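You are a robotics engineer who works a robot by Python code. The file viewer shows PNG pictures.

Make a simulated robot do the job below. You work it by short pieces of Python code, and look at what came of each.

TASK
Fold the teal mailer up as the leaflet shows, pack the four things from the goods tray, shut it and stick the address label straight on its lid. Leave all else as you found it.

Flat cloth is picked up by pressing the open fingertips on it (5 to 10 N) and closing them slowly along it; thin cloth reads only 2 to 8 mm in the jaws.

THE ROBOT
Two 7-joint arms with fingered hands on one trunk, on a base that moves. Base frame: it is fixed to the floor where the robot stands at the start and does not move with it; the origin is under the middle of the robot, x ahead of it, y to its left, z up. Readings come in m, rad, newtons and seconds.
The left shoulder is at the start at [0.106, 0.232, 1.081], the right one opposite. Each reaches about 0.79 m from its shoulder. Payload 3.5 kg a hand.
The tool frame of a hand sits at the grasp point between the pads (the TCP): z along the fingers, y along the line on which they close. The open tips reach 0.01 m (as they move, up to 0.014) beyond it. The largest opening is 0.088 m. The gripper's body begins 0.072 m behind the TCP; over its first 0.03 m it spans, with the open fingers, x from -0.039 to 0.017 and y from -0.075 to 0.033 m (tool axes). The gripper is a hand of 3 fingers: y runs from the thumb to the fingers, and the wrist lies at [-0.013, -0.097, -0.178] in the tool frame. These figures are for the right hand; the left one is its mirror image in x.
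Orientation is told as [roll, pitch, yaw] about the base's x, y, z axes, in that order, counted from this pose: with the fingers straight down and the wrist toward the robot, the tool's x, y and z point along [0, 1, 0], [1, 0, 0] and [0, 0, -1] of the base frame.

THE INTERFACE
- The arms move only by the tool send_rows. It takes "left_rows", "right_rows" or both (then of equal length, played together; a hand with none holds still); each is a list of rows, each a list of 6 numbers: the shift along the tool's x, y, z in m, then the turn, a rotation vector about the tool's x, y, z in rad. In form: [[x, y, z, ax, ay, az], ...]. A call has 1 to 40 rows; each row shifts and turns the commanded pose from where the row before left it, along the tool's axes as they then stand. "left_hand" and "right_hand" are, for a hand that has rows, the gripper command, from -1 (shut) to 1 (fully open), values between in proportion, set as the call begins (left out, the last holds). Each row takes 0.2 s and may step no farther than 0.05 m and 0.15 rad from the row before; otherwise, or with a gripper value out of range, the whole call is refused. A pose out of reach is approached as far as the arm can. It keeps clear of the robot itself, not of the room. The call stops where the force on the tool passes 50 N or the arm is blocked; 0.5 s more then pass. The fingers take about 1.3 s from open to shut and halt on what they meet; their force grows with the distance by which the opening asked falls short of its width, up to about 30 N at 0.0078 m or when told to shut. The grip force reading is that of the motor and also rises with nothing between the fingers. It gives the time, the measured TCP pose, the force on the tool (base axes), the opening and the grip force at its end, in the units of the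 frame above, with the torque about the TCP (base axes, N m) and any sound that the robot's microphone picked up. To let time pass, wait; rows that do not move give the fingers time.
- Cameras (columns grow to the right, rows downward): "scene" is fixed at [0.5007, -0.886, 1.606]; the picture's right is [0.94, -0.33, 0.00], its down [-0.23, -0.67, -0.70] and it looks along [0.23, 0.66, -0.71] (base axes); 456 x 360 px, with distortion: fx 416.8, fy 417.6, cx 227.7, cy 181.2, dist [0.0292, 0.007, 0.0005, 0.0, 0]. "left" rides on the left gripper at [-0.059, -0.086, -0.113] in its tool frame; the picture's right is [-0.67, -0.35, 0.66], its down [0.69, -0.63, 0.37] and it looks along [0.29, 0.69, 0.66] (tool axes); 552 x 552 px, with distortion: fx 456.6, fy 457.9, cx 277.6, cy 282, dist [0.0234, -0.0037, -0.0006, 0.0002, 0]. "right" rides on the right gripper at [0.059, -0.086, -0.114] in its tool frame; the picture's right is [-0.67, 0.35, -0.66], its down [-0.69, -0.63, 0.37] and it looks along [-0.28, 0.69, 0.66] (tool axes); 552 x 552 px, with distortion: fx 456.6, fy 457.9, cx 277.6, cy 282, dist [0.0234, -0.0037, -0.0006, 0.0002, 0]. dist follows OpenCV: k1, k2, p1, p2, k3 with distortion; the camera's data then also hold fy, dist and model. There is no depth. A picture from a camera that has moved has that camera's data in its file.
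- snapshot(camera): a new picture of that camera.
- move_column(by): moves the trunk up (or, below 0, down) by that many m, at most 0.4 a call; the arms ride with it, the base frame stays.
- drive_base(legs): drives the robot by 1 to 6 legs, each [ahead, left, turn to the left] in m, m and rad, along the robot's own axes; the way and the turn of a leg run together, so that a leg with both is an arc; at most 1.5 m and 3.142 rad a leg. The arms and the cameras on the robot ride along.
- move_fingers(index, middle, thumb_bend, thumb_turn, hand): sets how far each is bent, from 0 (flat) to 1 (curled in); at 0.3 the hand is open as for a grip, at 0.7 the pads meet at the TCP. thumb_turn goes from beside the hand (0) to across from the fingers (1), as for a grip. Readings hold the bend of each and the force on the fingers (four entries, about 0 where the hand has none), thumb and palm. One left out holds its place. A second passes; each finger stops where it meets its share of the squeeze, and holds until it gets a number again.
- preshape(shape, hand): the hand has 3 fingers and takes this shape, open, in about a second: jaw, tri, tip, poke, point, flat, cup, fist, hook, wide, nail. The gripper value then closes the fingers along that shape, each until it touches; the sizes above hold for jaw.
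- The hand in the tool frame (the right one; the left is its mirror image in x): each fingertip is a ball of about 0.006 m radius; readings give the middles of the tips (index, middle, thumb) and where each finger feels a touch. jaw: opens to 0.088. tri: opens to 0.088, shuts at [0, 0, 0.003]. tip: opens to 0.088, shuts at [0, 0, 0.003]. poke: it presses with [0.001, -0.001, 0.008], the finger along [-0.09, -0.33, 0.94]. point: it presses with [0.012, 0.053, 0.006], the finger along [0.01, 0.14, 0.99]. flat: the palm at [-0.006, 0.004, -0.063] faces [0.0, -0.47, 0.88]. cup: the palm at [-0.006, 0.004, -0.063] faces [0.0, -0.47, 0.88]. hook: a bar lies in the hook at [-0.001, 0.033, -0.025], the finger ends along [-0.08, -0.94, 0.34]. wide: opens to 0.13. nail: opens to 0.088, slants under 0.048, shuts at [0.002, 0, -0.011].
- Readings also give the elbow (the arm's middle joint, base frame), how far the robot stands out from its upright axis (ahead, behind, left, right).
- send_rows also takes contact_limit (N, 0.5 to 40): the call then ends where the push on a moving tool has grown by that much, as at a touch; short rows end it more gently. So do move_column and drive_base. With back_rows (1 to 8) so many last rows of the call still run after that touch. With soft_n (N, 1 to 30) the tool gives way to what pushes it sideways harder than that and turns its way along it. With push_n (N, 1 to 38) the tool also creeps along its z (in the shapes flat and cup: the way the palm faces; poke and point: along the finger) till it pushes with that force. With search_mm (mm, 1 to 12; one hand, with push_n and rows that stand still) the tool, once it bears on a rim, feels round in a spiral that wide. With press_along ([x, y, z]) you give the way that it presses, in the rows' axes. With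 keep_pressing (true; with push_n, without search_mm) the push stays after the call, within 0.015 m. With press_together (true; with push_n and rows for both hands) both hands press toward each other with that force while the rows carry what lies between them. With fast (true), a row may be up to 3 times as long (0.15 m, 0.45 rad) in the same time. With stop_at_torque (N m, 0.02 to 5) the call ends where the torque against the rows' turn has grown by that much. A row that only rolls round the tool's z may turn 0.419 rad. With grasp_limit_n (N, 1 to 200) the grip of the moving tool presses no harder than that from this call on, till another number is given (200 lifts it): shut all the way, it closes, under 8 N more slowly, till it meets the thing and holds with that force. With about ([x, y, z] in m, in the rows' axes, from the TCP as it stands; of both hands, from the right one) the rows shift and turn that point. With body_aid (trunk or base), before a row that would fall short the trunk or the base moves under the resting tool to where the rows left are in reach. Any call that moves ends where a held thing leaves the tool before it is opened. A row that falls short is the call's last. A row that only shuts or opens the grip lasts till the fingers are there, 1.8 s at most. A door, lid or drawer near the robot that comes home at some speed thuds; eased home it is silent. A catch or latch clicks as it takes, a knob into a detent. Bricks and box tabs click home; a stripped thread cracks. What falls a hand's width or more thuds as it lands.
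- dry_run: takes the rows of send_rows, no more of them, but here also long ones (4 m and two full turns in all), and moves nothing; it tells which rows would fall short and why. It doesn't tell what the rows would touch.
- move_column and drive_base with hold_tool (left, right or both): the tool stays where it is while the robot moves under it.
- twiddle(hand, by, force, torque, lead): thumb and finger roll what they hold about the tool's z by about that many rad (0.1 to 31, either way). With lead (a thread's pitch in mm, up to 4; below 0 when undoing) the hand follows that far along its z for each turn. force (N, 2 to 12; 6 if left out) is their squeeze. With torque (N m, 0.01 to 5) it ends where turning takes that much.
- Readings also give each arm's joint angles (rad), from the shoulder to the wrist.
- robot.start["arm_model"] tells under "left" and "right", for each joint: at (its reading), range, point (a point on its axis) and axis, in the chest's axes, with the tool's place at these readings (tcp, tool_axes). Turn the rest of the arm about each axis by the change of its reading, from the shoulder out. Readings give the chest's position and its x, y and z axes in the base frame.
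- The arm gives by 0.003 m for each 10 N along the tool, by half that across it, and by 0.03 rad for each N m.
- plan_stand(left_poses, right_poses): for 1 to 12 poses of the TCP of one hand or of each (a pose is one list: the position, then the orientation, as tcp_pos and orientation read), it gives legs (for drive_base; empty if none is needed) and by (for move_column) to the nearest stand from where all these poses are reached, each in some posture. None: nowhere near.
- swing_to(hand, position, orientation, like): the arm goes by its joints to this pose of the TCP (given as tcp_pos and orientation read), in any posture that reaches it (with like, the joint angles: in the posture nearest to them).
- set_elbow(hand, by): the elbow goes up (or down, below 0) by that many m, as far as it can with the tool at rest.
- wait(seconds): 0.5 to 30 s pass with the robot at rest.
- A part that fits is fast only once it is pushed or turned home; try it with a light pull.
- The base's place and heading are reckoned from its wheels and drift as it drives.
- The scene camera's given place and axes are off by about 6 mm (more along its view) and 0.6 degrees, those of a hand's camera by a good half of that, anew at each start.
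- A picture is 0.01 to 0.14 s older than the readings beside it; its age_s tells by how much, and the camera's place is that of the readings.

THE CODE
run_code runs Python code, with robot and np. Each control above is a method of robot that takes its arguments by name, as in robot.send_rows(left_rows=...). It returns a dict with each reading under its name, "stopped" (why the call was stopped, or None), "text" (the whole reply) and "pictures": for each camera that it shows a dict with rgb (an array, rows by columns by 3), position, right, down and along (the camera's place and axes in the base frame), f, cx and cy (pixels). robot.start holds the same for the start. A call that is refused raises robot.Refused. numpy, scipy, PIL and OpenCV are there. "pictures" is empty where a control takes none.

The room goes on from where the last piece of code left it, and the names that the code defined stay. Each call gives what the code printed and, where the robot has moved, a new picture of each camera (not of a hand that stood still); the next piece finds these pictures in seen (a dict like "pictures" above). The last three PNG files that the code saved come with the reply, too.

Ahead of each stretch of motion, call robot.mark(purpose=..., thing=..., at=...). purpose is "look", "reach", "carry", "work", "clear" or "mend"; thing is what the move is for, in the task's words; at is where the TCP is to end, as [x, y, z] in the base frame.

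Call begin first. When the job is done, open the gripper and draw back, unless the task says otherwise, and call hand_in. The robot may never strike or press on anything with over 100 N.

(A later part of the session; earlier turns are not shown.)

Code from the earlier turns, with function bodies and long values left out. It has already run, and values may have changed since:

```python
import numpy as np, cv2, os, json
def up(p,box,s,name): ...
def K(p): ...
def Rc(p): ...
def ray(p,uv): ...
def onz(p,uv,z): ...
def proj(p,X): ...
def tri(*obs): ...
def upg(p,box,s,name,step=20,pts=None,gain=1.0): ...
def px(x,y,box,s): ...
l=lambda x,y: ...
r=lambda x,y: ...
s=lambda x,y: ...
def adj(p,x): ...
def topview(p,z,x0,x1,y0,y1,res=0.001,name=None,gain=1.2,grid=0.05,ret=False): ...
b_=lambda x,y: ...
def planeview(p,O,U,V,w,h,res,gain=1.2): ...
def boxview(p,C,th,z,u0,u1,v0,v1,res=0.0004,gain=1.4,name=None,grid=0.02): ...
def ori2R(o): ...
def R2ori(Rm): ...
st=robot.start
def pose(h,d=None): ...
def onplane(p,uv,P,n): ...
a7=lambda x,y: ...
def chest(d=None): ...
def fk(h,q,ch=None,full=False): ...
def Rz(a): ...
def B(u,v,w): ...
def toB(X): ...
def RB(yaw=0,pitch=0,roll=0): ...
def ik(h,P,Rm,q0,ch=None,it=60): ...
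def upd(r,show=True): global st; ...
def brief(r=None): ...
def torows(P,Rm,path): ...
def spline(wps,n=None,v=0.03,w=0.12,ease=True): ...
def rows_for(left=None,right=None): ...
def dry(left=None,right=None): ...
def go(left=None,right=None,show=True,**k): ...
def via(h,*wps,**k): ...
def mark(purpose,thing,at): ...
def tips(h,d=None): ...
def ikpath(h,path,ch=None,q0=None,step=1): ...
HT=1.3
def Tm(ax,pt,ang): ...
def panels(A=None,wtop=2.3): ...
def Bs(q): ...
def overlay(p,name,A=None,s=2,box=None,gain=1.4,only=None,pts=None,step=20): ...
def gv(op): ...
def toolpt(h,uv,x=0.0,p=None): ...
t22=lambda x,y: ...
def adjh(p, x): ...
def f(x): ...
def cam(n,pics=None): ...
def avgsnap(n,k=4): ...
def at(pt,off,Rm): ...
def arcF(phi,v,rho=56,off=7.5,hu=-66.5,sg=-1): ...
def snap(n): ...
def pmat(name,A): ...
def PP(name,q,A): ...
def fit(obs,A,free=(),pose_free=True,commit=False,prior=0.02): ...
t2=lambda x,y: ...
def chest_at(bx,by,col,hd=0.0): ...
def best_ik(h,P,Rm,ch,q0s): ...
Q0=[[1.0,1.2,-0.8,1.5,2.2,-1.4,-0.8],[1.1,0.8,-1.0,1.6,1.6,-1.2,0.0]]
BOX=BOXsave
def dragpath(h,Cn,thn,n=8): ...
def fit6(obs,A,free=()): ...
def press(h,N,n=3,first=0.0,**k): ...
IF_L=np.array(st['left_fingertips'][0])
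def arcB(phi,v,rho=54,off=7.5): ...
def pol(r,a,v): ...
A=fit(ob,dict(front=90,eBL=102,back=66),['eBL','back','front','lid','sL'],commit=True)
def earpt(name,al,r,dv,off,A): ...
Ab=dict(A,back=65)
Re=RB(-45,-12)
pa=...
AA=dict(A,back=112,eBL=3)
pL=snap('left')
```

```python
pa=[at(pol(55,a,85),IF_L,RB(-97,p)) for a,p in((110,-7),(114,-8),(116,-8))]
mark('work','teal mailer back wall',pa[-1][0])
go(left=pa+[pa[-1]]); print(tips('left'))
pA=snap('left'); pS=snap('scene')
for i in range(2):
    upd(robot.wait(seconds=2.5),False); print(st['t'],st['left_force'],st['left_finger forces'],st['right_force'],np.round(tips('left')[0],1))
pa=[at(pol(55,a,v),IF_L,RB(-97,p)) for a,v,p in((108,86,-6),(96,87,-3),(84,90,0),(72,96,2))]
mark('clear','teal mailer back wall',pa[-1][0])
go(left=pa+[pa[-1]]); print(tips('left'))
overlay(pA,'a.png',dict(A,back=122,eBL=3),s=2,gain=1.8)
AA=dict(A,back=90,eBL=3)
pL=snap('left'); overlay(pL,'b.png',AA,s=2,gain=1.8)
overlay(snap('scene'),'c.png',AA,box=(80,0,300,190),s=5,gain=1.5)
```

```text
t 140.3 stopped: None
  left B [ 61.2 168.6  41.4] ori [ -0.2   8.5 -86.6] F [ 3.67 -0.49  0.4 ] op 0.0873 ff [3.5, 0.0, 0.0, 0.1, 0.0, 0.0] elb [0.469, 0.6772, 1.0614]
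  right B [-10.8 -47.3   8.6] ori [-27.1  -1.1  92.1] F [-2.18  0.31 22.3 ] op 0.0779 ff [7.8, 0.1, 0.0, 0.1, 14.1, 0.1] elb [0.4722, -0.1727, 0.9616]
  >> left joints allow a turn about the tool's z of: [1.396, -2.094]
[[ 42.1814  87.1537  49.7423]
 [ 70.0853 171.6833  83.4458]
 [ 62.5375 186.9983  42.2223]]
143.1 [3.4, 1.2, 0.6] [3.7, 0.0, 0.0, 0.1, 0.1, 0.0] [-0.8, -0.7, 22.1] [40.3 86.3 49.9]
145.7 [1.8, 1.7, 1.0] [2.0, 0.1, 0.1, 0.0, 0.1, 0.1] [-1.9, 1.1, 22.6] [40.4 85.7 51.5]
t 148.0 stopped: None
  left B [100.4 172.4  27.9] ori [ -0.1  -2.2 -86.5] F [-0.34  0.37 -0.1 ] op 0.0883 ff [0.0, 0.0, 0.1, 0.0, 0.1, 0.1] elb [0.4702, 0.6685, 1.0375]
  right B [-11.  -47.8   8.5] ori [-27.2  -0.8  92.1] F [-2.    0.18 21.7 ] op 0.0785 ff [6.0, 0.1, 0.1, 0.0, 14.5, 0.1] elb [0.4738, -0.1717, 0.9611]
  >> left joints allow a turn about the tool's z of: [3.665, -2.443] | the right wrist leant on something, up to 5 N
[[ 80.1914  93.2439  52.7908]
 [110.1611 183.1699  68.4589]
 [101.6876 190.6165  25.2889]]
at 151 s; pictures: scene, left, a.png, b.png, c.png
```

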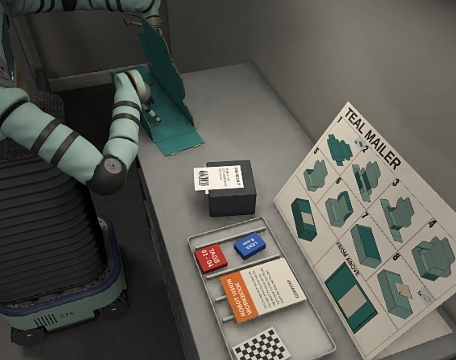

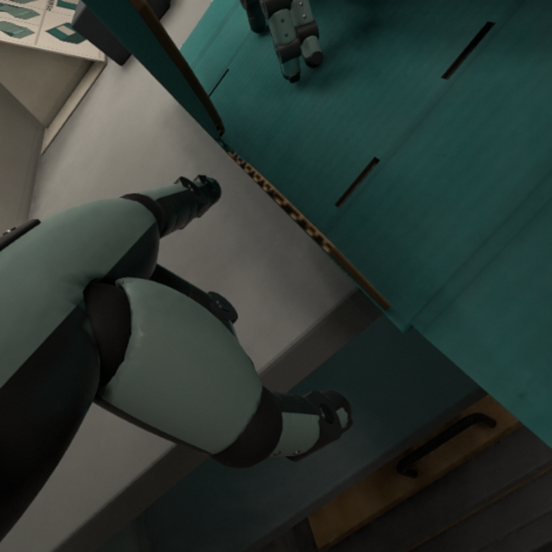

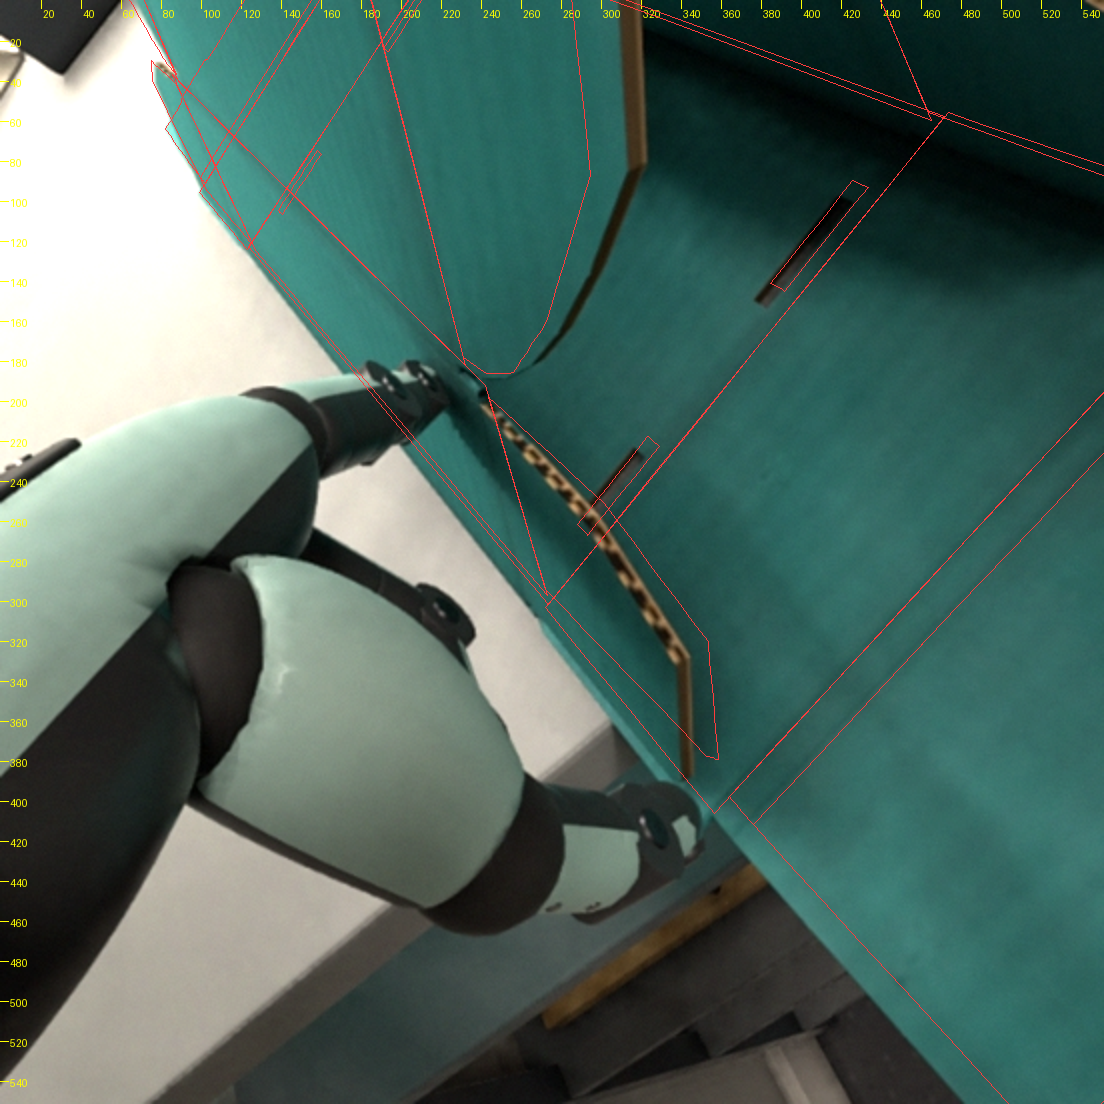

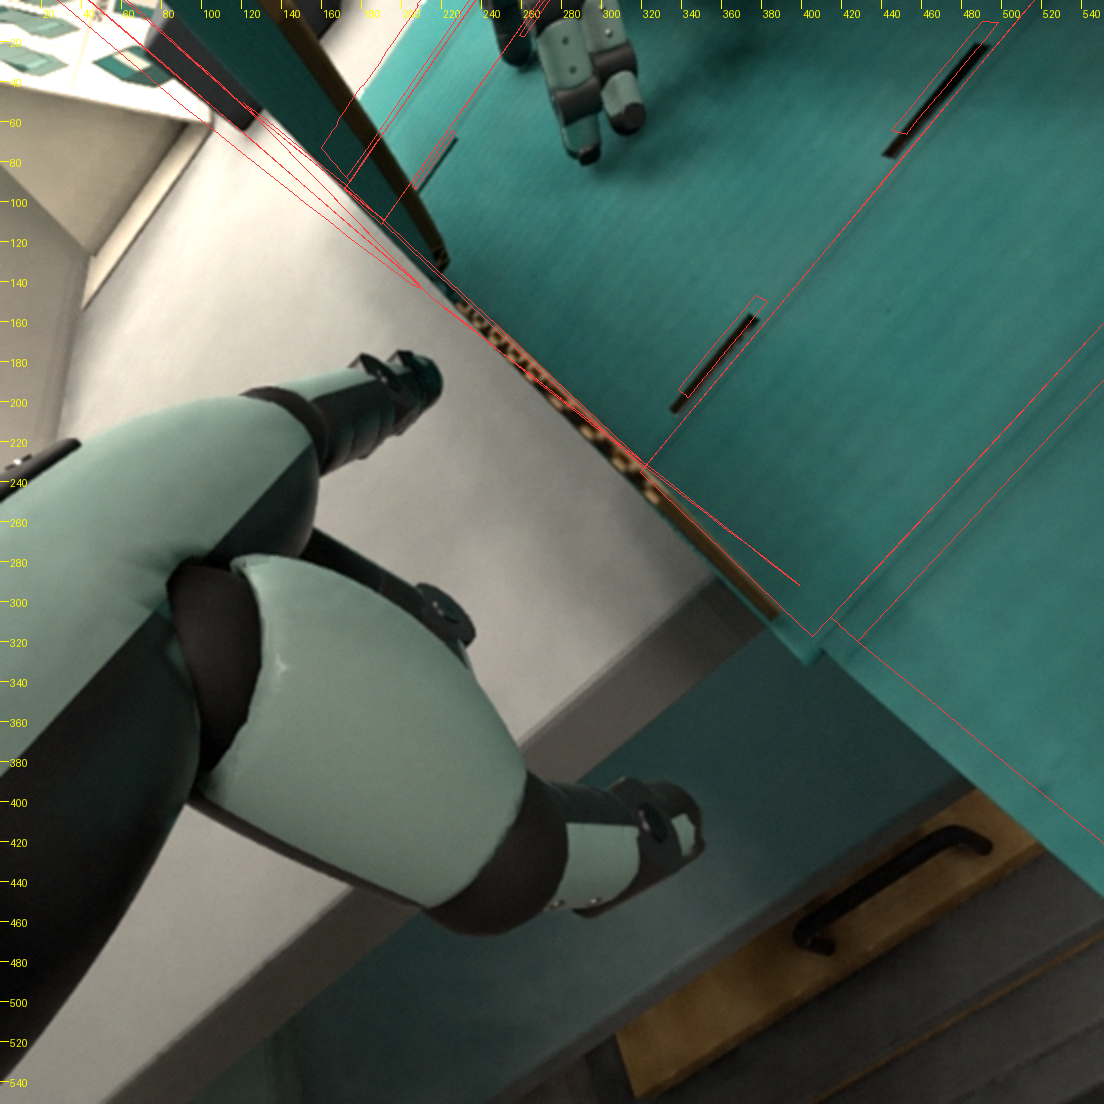

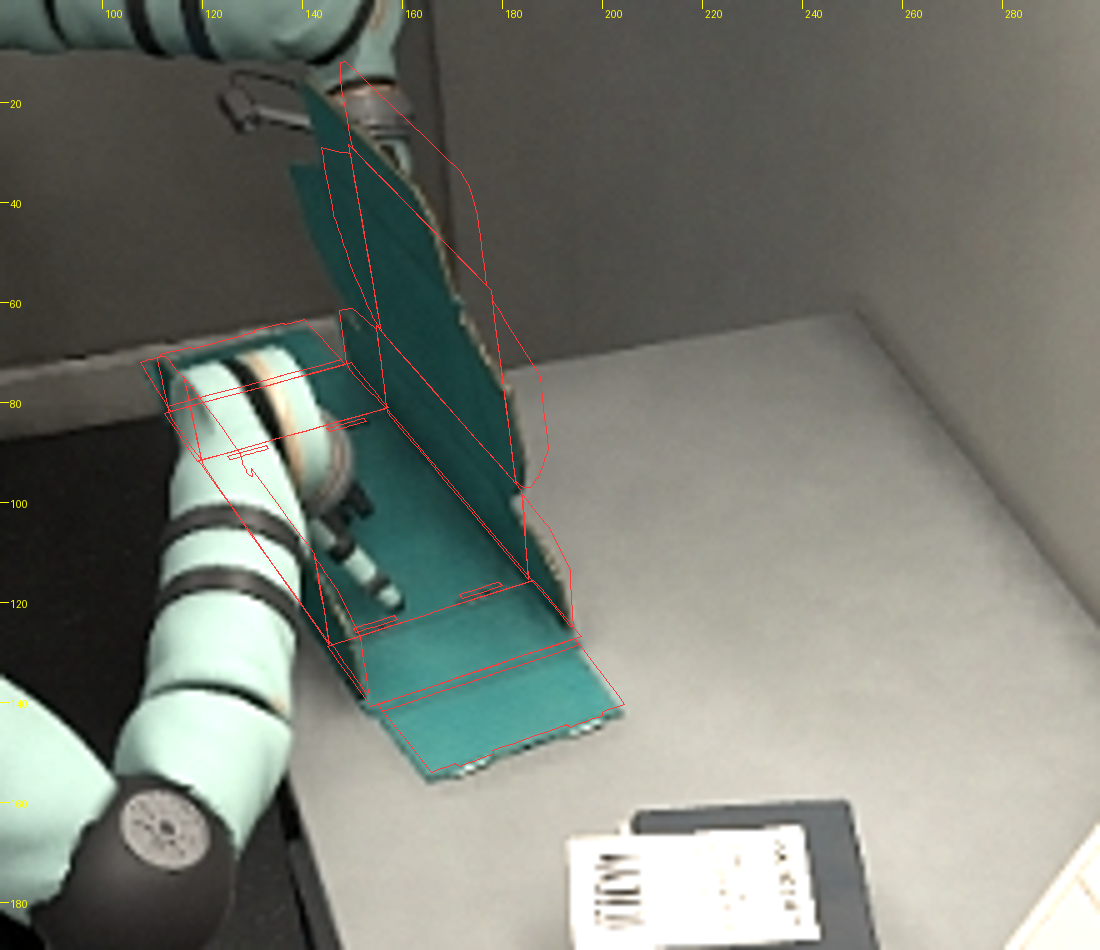

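```python
A=fit([(pL,'base',(48,106.2),t2(673,411)),(pL,'base',(21.5,106.2),t2(755,316)),(pL,'base',(-21.5,106.2),t2(889,156)),(pL,'base',(-48,106.2),t2(985,45)),(pL,'base',(48,-106.2),t2(417,191)),(pL,'base',(21.5,-106.2),t2(456,138)),(pL,'sL',(67.5,177),t2(808,664)),(pL,'eBL',(113,171,1),t2(660,505)),(pL,'eBL',(73,171,1),t2(776,613)),(pL,'back',(131,109.5,1),t2(455,297))],dict(A,back=95,eBL=0),['eBL','back'],commit=True)
Ae=dict(A,back=92,front=90)
Re=RB(-90,-6)
pa=via('left',at((84,135,46),IF_L,RB(-94,-3)),at(earpt('eBL',-6,39,48,-7.5,Ae),IF_L,Re),v=0.02)
pa+=[at(earpt('eBL',al,39,47,-7.5,Ae),IF_L,Re) for al in (10,28,47,66,85,102,115,122)]
mark('work','teal mailer back-left ear',pa[-1][0])
go(left=pa+[pa[-1]]*8); print(tips('left'))
p1=snap('left')
pa=[at(earpt('eBL',al,39,47,-7.5,Ae),IF_L,Re) for al in (110,92)]
pa+=spline([pa[-1],at((10,150,43),IF_L,Re),at((-30,188,43),IF_L,Re),at((-74,188,42),IF_L,Re),at(earpt('eFL',-10,39,50,-7.5,Ae),IF_L,Re)],v=0.024,ease=False)
mark('reach','teal mailer front-left ear',pa[-1][0])
go(left=pa); print(tips('left'))
overlay(p1,'a.png',dict(Ae,eBL=120),s=2,gain=1.8)
pL=snap('left'); overlay(pL,'b.png',dict(Ae,eBL=90),s=2,gain=1.8)
```

```text
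shift [ 2.61  3.03 -0.54] {'eBL': np.float64(1.2), 'back': np.float64(97.0)} res [ 1.3  0.1 -0.2  0.4  2.2 -2.2  0.7 -2.  -2.4  1.2 -1.6 -0.4 -3.7 -0.2  1.2 -1.7  1.4  5.  -5.2 -2.6]
t 155.6 stopped: None
  left B [ 37.4 181.3  29.1] ori [  0.2   4.8 -78. ] F [11.02 13.87 10.3 ] op 0.0779 ff [34.2, 0.1, 0.0, 0.0, 0.0, 0.0] elb [0.4339, 0.7006, 1.0578]
  right B [-14.  -49.7  12.1] ori [-27.   -1.7  92.4] F [-7.19 -6.13 20.4 ] op 0.08 ff [11.7, 0.0, 0.0, 0.0, 9.6, 0.1] elb [0.4728, -0.1751, 0.9584]
  >> left joints allow a turn about the tool's z of: [4.014, -2.094]
[[ 44.2438 107.8399  38.4418]
 [ 45.3457 188.4052  70.8374]
 [ 35.8179 199.6438  28.7207]]
t 158.7 stopped: None
  left B [-75.5 241.8  25.6] ori [ -0.2   7.2 -81.6] F [-0.07  0.72 -0.1 ] op 0.0867 ff [0.1, 0.1, 0.0, 0.0, 0.0, 0.0] elb [0.3472, 0.7537, 1.1138]
  right B [-14.7 -49.1   8.8] ori [-27.2  -0.7  91.7] F [-4.96  0.69 22.7 ] op 0.0796 ff [6.2, 0.0, 0.0, 0.0, 16.3, 0.0] elb [0.4764, -0.1737, 0.9611]
  >> left joints allow a turn about the tool's z of: [3.84, -0.524]
[[-88.3136 160.2763  36.0366]
 [-66.8869 246.5714  67.5361]
 [-75.9316 260.1878  26.0187]]
at 160 s; pictures: scene, left, a.png, b.png
```

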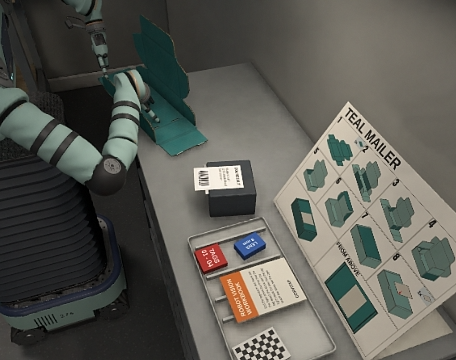

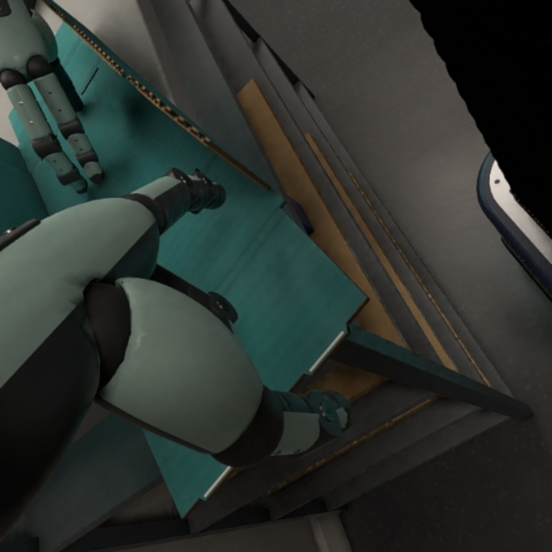

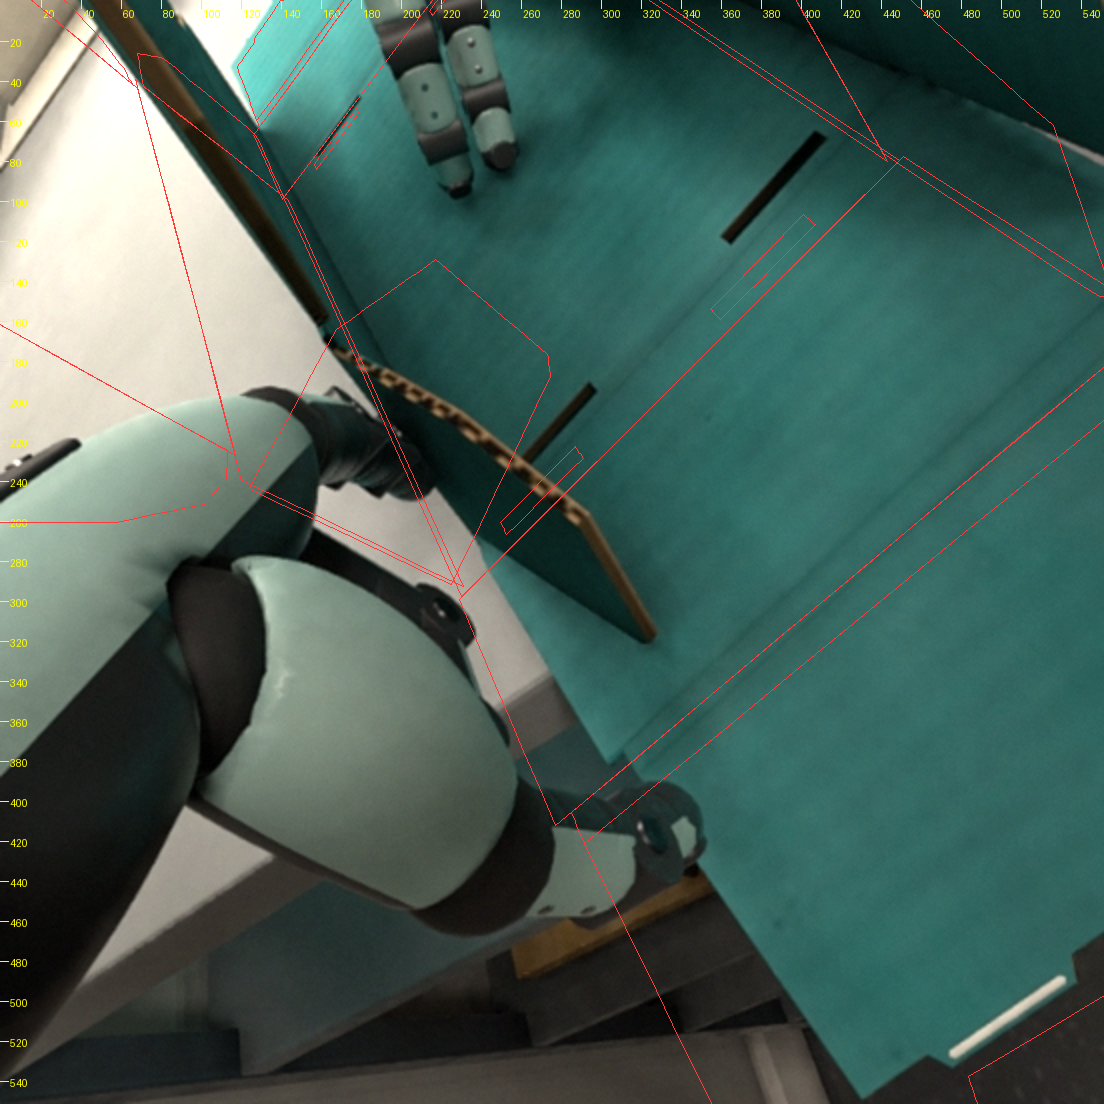

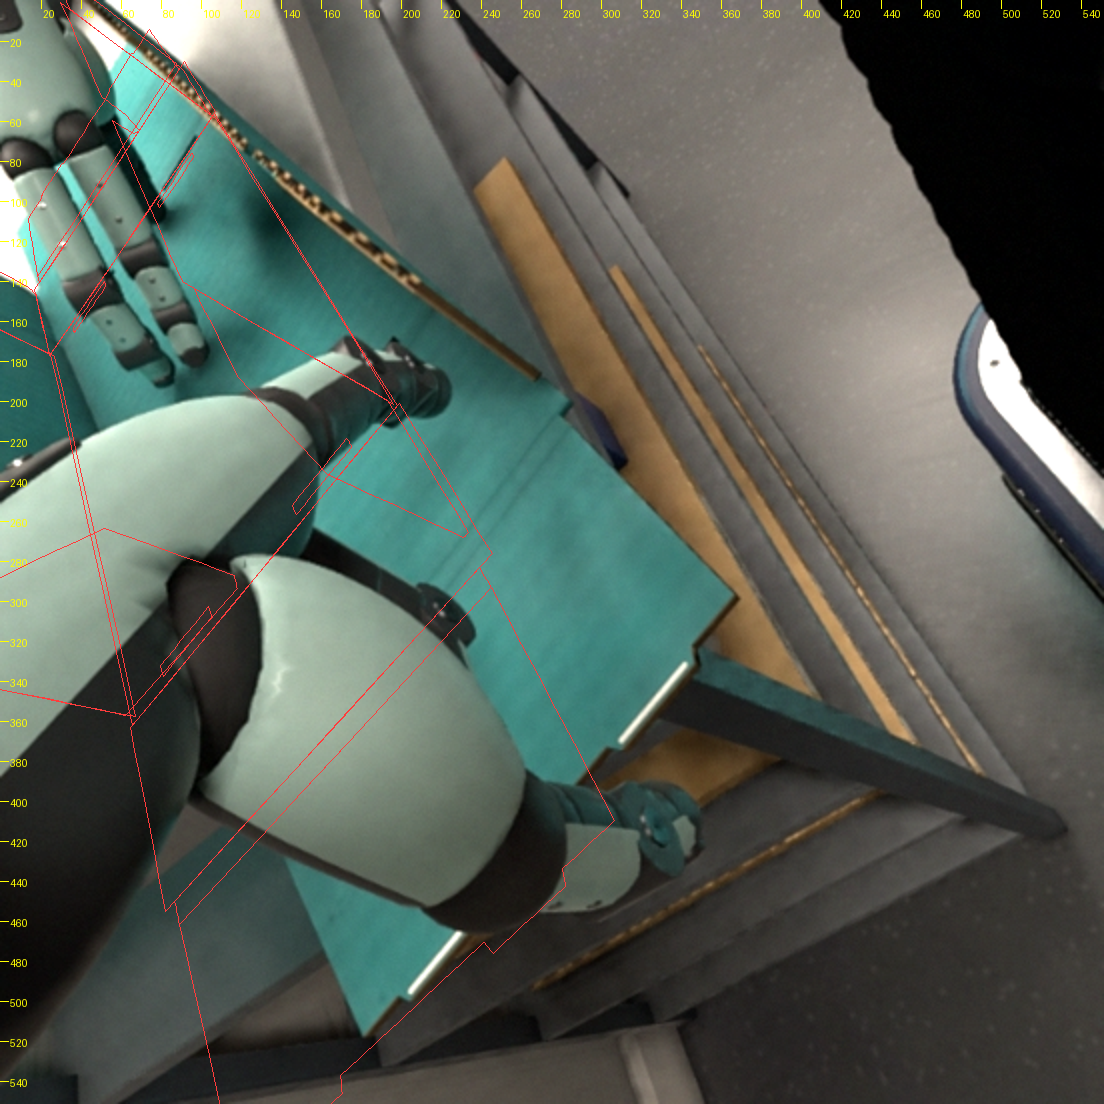

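```python
pS=avgsnap('scene',3); pR=snap('right')
A=fit([(pL,'iL',(-60.5,246),t2(735,596)),(pL,'iL',(60.5,246),t2(364,1033)),(pL,'sL',(-67.5,177),t2(571,402)),(pL,'eFL',(-113,171,1),t2(417,283)),(pL,'eFL',(-73,171,1),t2(540,378)),(pL,'base',(-48,-106.2),t2(198,136)),(pL,'front',(-131,109.5,1),t2(251,153))],dict(A,back=97,eBL=10,front=90),['front','eFL'],commit=True,prior=0.001)
print(BOX,np.degrees(BOX['th'])); brief(); print(tips('left'),tips('right'),B(-66,112,0))
overlay(pS,'a.png',A,box=(80,0,260,180),s=6,gain=1.6)
overlay(pL,'b.png',A,s=2,gain=1.8)
overlay(pR,'c.png',A,s=2,gain=1.8)
```

```text
shift [-16.52 -10.86   6.21] {'front': np.float64(90.9), 'eFL': np.float64(-0.8)} res [ 1.6 -0.4 -2.3  4.5 -1.9 -3.3  0.1  2.1  1.3 -1.4 -1.4 -2.  -4.5 -4.1]
{'C': array([0.636 , 0.2327, 0.8402]), 'th': np.float64(0.2858697363588725)} 16.37912938388093
t 158.7 stopped: None
  left B [-30.  254.3  25.6] ori [ -0.2   7.2 -81.6] F [ 0.01  0.73 -0.1 ] op 0.0867 ff [0.1, 0.1, 0.0, 0.0, 0.0, 0.0] elb [0.3472, 0.7537, 1.1138]
  right B [ -1.  -41.5   8.8] ori [-27.2  -0.7  91.7] F [-4.85  1.22 22.7 ] op 0.0796 ff [6.2, 0.0, 0.0, 0.0, 16.3, 0.0] elb [0.4764, -0.1737, 0.9611]
  >> left joints allow a turn about the tool's z of: [3.84, -0.524]
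[[-51.5477 174.6535  36.0366]
 [-20.9124 258.1246  67.5361]
 [-28.431  272.6394  26.0187]] [[  8.11     8.8831   5.3915]
 [ 21.474    3.6624  11.3335]
 [-13.1367 -89.9018   8.6986]] [0.5411 0.3215 0.8402]
at 162 s; pictures: a.png, b.png, c.png
```

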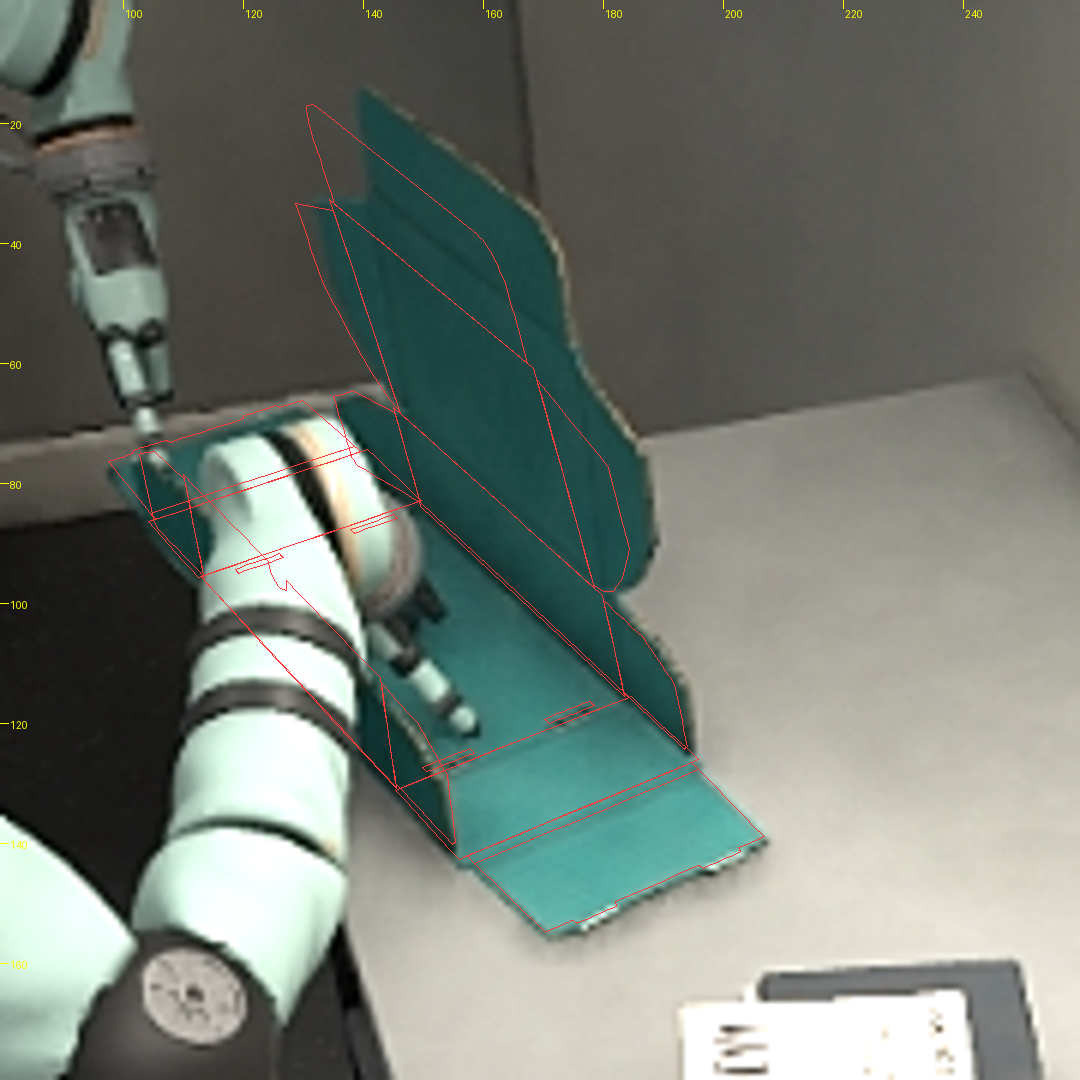

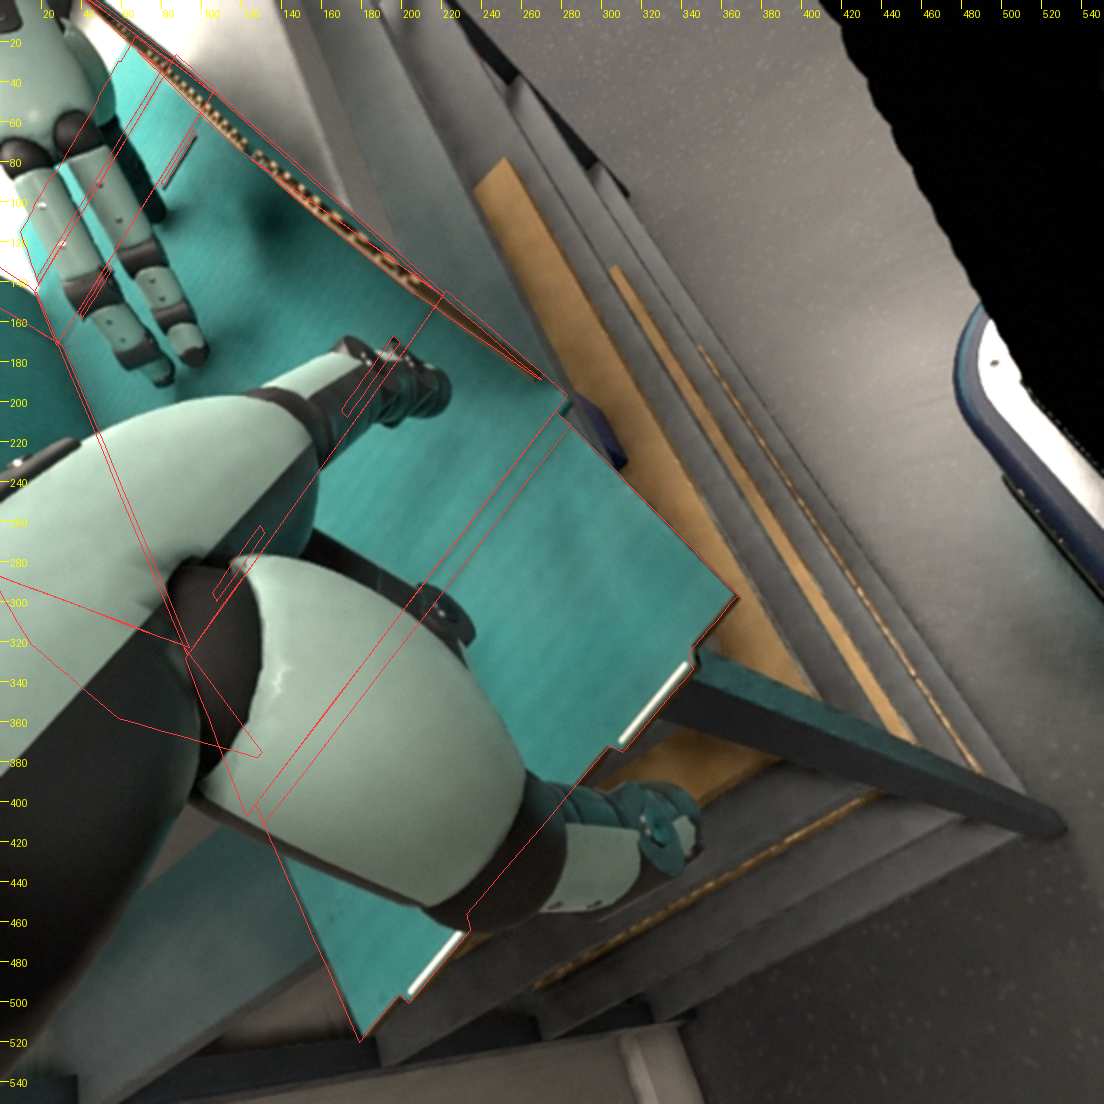

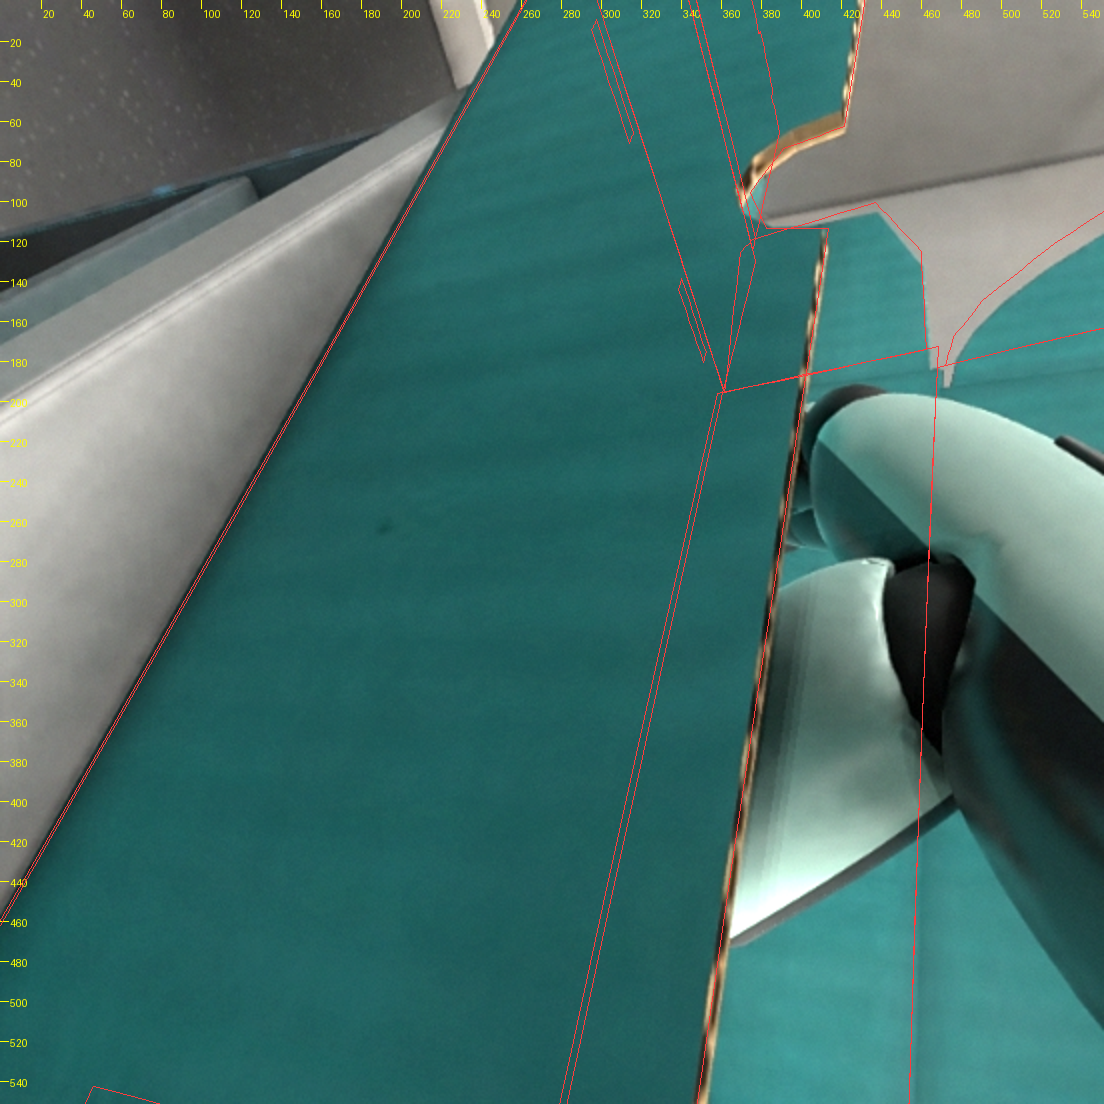

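```python
Ae=dict(A,back=92,front=90,eFL=0)
pa=via('left',at((-54,192,33),IF_L,RB(-90,-12)),at((-80,190,22),IF_L,RB(-80,-22)),at(earpt('eFL',-8,13,48,-7.5,Ae),IF_L,RB(-76,-25)),v=0.02)
ikpath('left',pa,step=3)
mark('reach','teal mailer front-left ear',pa[-1][0])
go(left=pa); print(tips('left'))
pa=[at(earpt('eFL',al,r_,47,-7.5,Ae),IF_L,RB(y,-25)) for al,r_,y in ((3,13,-76),(16,14,-77),(30,15,-79),(46,16,-82),(63,16,-85),(80,16,-88),(97,16,-90),(111,16,-90),(121,16,-90))]
mark('work','teal mailer front-left ear',pa[-1][0])
go(left=pa+[pa[-1]]*4,contact_limit=6); print(tips('left'))
pL=snap('left'); overlay(pL,'b.png',dict(Ae,eFL=118),s=2,gain=1.8)
```

```text
0 [ 0.51  1.57 -0.62  2.33  1.92 -1.09 -0.24] 0.0 0.0 [0.34 0.75 1.12]
3 [ 0.31  1.38 -0.34  2.49  1.79 -1.58  0.43] 0.015 0.05 [0.32 0.75 1.07]
6 [ 0.39  0.88 -0.32  2.49  2.01 -2.4   1.02] 0.011 0.05 [0.36 0.68 0.94]
t 163.8 stopped: None
  left B [-72.4 277.7  31.1] ori [ -0.1  18.2 -67.2] F [ 0.52 -0.36 -0.2 ] op 0.0869 ff [0.0, 0.0, 0.0, 0.0, 0.1, 0.0] elb [0.3163, 0.7473, 1.0498]
  right B [ -0.9 -41.8   8.6] ori [-27.2  -0.8  91.8] F [-5.19  0.79 23.6 ] op 0.0782 ff [6.1, 0.0, 0.0, 0.0, 16.1, 0.1] elb [0.4717, -0.1716, 0.9623]
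  >> left hand out of reach, approached as far as the arm can: row 4 (row 4: joint 4 at its end (1 is at the shoulder); short by 0.009 m and 0.052 rad) | left joints allow a turn about the tool's z of: [3.84, 0.0]
[[-73.4184 194.7258  25.7046]
 [-63.7528 275.6224  73.249 ]
 [-75.4261 295.4492  35.019 ]]
Traceback (most recent call last):
  File "code57", line 9, in <module>
    go(left=pa+[pa[-1]]*4,contact_limit=6); print(tips('left'))
    ~~^^^^^^^^^^^^^^^^^^^^^^^^^^^^^^^^^^^^
  File "code10", line 53, in go
    return upd(robot.send_rows(**rows_for(left,right),**k),show)
               ~~~~~~~~~~~~~~~^^^^^^^^^^^^^^^^^^^^^^^^^^^^
Refused: row 1 steps farther than a row can; nothing moved
at 164 s; pictures: scene, left
```

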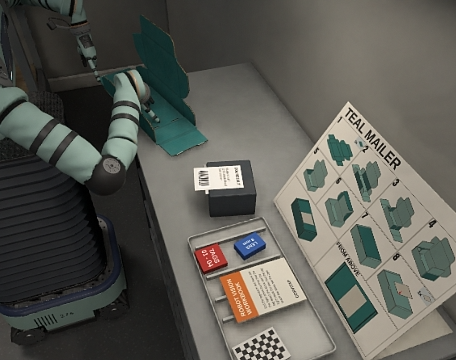

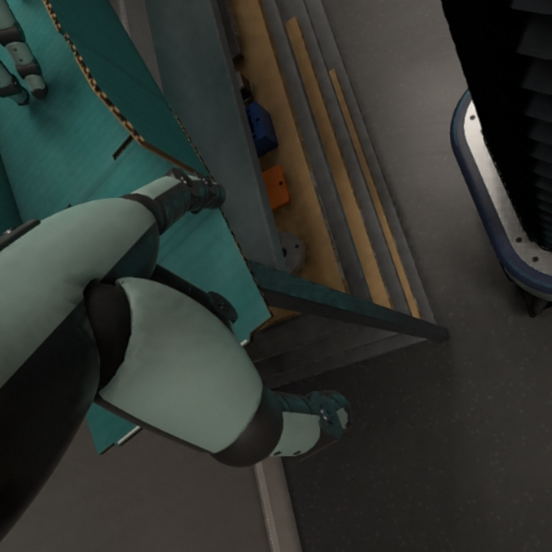

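```python
def go(left=None,right=None,show=True,check=True,**k):
    kw=rows_for(left,right)
    if check:
        tx=robot.dry_run(**kw)['text']
        if not tx.startswith('every row is in reach'): print(tx); raise RuntimeError('not in reach')
    return upd(robot.send_rows(**kw,**k),show)
print(chest(),st['trunk travel left (down, up)'])
keys=[('left','earF0',*at(earpt('eFL',-8,13,48,-7.5,Ae),IF_L,RB(-80,-22))),('left','earF120',*at(earpt('eFL',120,16,48,-7.5,Ae),IF_L,RB(-90,-22))),
 ('left','earB0',*at(earpt('eBL',0,13,48,-7.5,Ae),IF_L,RB(-104,-22))),('left','earB120',*at(earpt('eBL',120,16,48,-7.5,Ae),IF_L,RB(-82,-22))),
 ('left','sidetip',*at((0,255,-10),IF_L,RB(-90,28))),('left','pinch',B(0,108,30),RB(-90,0)),('left','pinch30',B(0,90,60),RB(-90,30)),('right','hold',*pose('right'))]
for stand in[(0.2077,0.2207,0.11),(0.2077,0.2207,0.14)]:
    print('stand',stand); ch=chest_at(*stand)
    for h,nm,P,Rm in keys:
        e,m,q,el=best_ik(h,P,Rm,ch,[st[h+'_joint angles']]+Q0); print('  ',h,nm,round(e,3),round(m,2),np.round(q,2),np.round(el,2))
```

```text
(array([0.2186, 0.2201, 1.1355]), array([[ 0.9881,  0.0015,  0.1537],
       [-0.0016,  1.    ,  0.0006],
       [-0.1537, -0.0009,  0.9881]])) [-0.213, 0.242]
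stand (0.2077, 0.2207, 0.11)
   left earF0 0.0 0.08 [ 0.37  1.09 -0.61  2.44  1.56 -1.75  0.57] [0.34 0.71 1.04]
   left earF120 0.0 0.4 [ 0.68  0.9  -0.73  2.11  1.69 -1.81  0.37] [0.43 0.66 1.03]
   left earB0 0.0 0.84 [ 0.72  0.9  -0.58  1.67  1.87 -1.87 -0.28] [0.44 0.66 1.04]
   left earB120 0.0 0.5 [ 0.7   0.89 -0.71  2.01  1.67 -1.79  0.42] [0.43 0.66 1.03]
   left sidetip 0.0 0.46 [-0.04  0.78 -0.03  1.5   2.4  -1.5  -1.23] [0.25 0.67 0.96]
   left pinch 0.0 0.48 [ 0.52  0.73 -0.54  2.04  1.57 -1.53  0.06] [0.4  0.64 0.98]
   left pinch30 0.0 0.51 [ 0.25  0.59 -0.26  2.01  1.79 -1.21 -0.49] [0.33 0.62 0.93]
   right hold 0.0 0.56 [ 0.72  0.67 -0.92  1.95  1.09 -1.07 -0.28] [ 0.45 -0.16  0.99]
stand (0.2077, 0.2207, 0.14)
   left earF0 0.0 0.18 [ 0.29  1.01 -0.64  2.34  1.47 -1.72  0.47] [0.33 0.7  1.05]
   left earF120 0.0 0.5 [ 0.59  0.83 -0.74  2.01  1.6  -1.77  0.27] [0.41 0.65 1.04]
   left earB0 0.0 0.95 [ 0.67  0.82 -0.59  1.57  1.79 -1.82 -0.38] [0.43 0.65 1.06]
   left earB120 0.0 0.6 [ 0.62  0.81 -0.72  1.91  1.58 -1.75  0.32] [0.42 0.65 1.04]
   left sidetip 0.0 0.48 [ 0.    0.72 -0.08  1.34  2.38 -1.53 -1.31] [0.25 0.66 0.98]
   left pinch 0.0 0.58 [ 0.45  0.67 -0.56  1.93  1.52 -1.47 -0.06] [0.38 0.62 1.  ]
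   left pinch30 0.0 0.62 [ 0.21  0.55 -0.3   1.89  1.8  -1.19 -0.62] [0.32 0.61 0.96]
   right hold 0.0 0.68 [ 0.67  0.63 -0.96  1.84  1.06 -0.96 -0.38] [ 0.43 -0.16  1.02]
at 164 s; pictures: none, as the robot has not moved
```

```python
mark('reach','teal mailer front-left ear',pose('left')[0])
upd(robot.move_column(by=0.08,hold_tool='both'))
pa=via('left',at((-81,188,19),IF_L,RB(-81,-21)),at(earpt('eFL',-8,13,48,-7.5,Ae),IF_L,RB(-79,-22)),v=0.015)
mark('reach','teal mailer front-left ear',pa[-1][0])
go(left=pa); print(tips('left'))
pa=[at(earpt('eFL',al,r_,47,-7.5,Ae),IF_L,RB(y,-22)) for al,r_,y in ((3,13,-79),(16,14,-79),(30,15,-80),(46,16,-82),(63,16,-85),(80,16,-88),(97,16,-90),(111,16,-90),(121,16,-90))]
mark('work','teal mailer front-left ear',pa[-1][0])
go(left=pa+[pa[-1]]*4,contact_limit=6); print(tips('left'))
pL=snap('left'); overlay(pL,'b.png',dict(Ae,eFL=118),s=2,gain=1.8)
```

```text
t 166.0 stopped: None
  left B [-74.4 278.5  30.9] ori [ -0.2  18.3 -67.3] F [ 0.07 -0.12 -0.3 ] op 0.0867 ff [0.0, 0.0, 0.0, 0.0, 0.0, 0.1] elb [0.2807, 0.7201, 1.0623]
  right B [ -0.8 -41.5   8.4] ori [-27.2  -0.9  91.8] F [-5.26 -1.58 22.  ] op 0.0784 ff [7.8, 0.0, 0.1, 0.1, 13.7, 0.1] elb [0.4296, -0.1567, 1.0184]
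t 167.5 stopped: None
  left B [-85.3 239.5  23.8] ori [  0.1  22.2 -62.7] F [-0.41  0.02 -0.3 ] op 0.087 ff [0.0, 0.0, 0.1, 0.0, 0.0, 0.0] elb [0.3193, 0.6905, 1.041]
  right B [ -0.4 -41.2   8.8] ori [-27.2  -0.9  91.8] F [-3.96 -0.71 21.  ] op 0.0796 ff [7.1, 0.1, 0.0, 0.0, 14.9, 0.0] elb [0.4306, -0.1574, 1.0211]
  >> left joints allow a turn about the tool's z of: [4.712, -2.269]
[[-79.9395 157.2608  12.63  ]
 [-76.0763 235.1799  65.6569]
 [-89.6512 256.6332  28.9639]]
t 173.6 stopped: None
  left B [-14.3 175.6  28.7] ori [  0.2  22.1 -73.5] F [-0.61  1.12  0.2 ] op 0.0876 ff [1.0, 0.0, 0.0, 0.0, 0.0, 0.0] elb [0.4008, 0.6403, 1.0332]
  right B [ -0.6 -41.6   9.4] ori [-27.1  -0.9  92. ] F [-4.29 -1.14 21.4 ] op 0.0783 ff [7.1, 0.1, 0.1, 0.0, 14.4, 0.1] elb [0.4323, -0.155, 1.0237]
  >> left joints allow a turn about the tool's z of: [4.363, -2.269]
[[-26.8039  92.4613  17.1288]
 [ -6.1115 169.6706  70.5916]
 [-15.3088 193.2203  33.8258]]
at 174 s; pictures: scene, left, b.png
```

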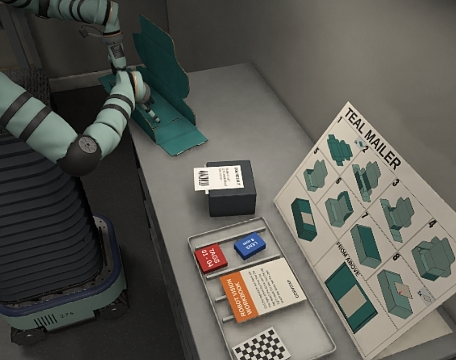

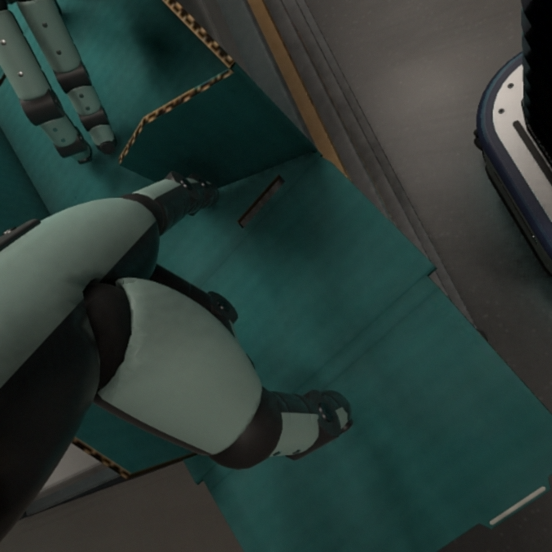

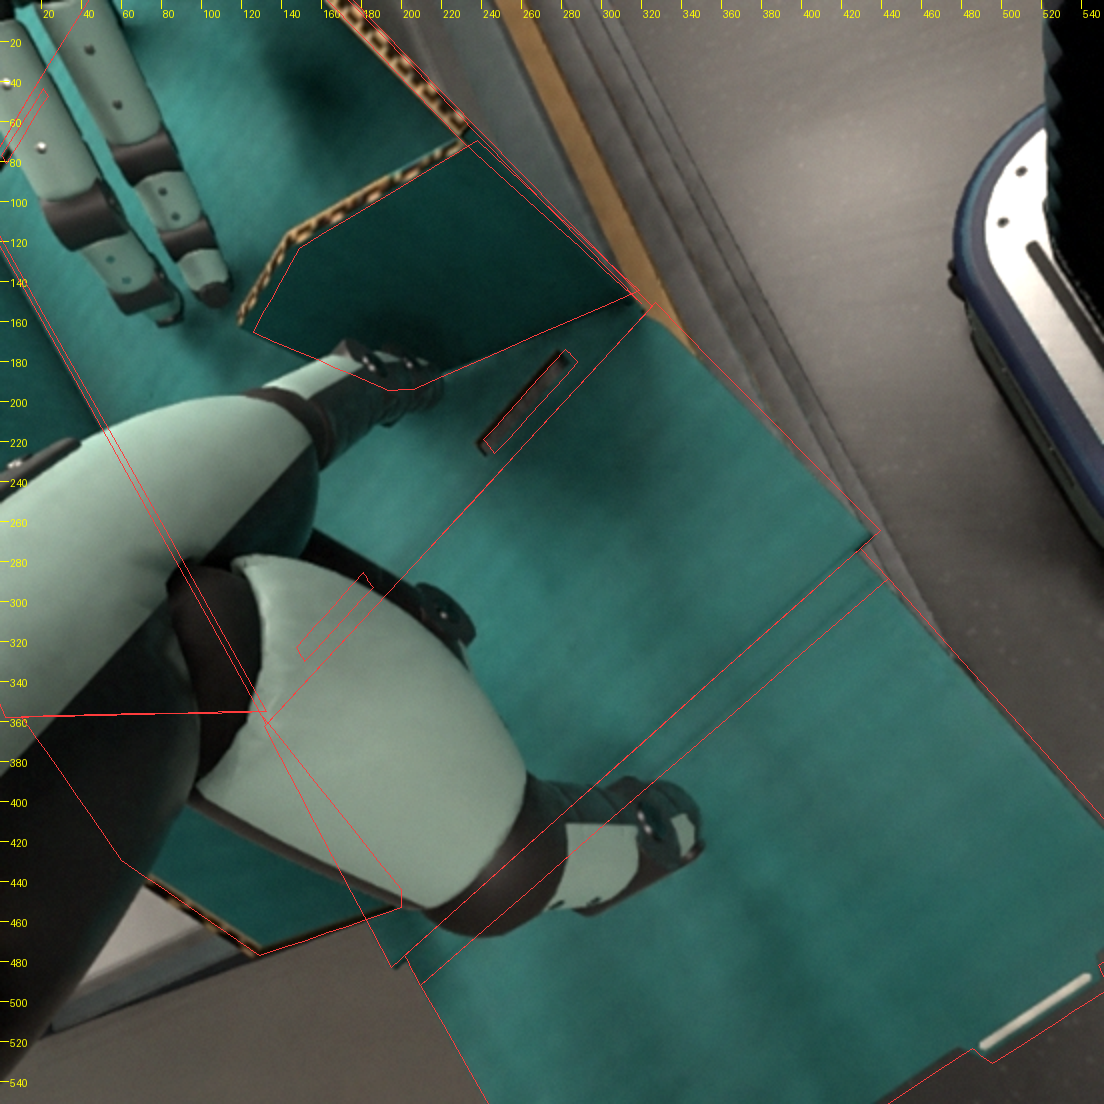

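```python
BOX['C']=B(0.7,-1.0,0)
Ae=dict(Ae,back=92)
pa=[at(earpt('eFL',al,17,47,-7.5,Ae),IF_L,RB(-90,-22)) for al in (108,88)]
pa+=spline([pa[-1],at((0,150,22),IF_L,RB(-92,-22)),at((40,188,22),IF_L,RB(-98,-22)),at((78,188,17),IF_L,RB(-103,-22)),at(earpt('eBL',-3,13,48,-7.5,Ae),IF_L,RB(-104,-22))],v=0.022,ease=False)
mark('reach','teal mailer back-left ear',pa[-1][0])
go(left=pa); print(tips('left'))
p1=snap('left')
pa=[at(earpt('eBL',al,r_,47,-7.5,Ae),IF_L,RB(y,-22)) for al,r_,y in ((9,13,-104),(20,14,-102),(33,15,-99),(48,16,-95),(64,16,-91),(80,16,-87),(97,16,-83),(111,16,-80),(121,16,-79))]
mark('work','teal mailer back-left ear',pa[-1][0])
go(left=pa+[pa[-1]]*4,contact_limit=6); print(tips('left'))
overlay(p1,'a.png',dict(Ae,eFL=90,eBL=10),s=2,gain=1.8)
pL=snap('left'); overlay(pL,'b.png',dict(Ae,eFL=90,eBL=120),s=2,gain=1.8)
```

```text
t 176.8 stopped: None
  left B [106.9 238.7  25.2] ori [ -0.2  21.7 -87.6] F [0.07 0.6  0.  ] op 0.0869 ff [0.1, 0.1, 0.0, 0.1, 0.0, 0.1] elb [0.4252, 0.6382, 1.0572]
  right B [ -1.1 -40.5   9.5] ori [-27.1  -0.9  92. ] F [-4.27 -1.04 22.  ] op 0.0786 ff [6.6, 0.0, 0.0, 0.1, 15.6, 0.0] elb [0.4308, -0.1526, 1.0178]
  >> left joints allow a turn about the tool's z of: [3.665, -3.316]
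[[ 76.2425 160.4117  14.8455]
 [113.7307 231.247   67.078 ]
 [110.2108 256.1296  30.2085]]
t 183.4 stopped: None
  left B [ 13.8 171.5  22.6] ori [  0.   22.1 -63.1] F [-1.11  0.85 -0.1 ] op 0.0912 ff [0.9, 0.0, 0.0, 0.0, 0.1, 0.1] elb [0.4069, 0.6338, 1.0308]
  right B [ -1.2 -40.3   9.6] ori [-27.   -0.7  91.8] F [-3.37 -0.47 21.2 ] op 0.0797 ff [6.5, 0.0, 0.1, 0.0, 15.2, 0.0] elb [0.4289, -0.1547, 1.0212]
  >> left joints allow a turn about the tool's z of: [2.094, -2.094]
[[ 20.4166  84.0409  13.3743]
 [ 23.0226 167.2556  64.4611]
 [  9.5916 188.7334  27.7295]]
at 185 s; pictures: scene, left, a.png, b.png
```

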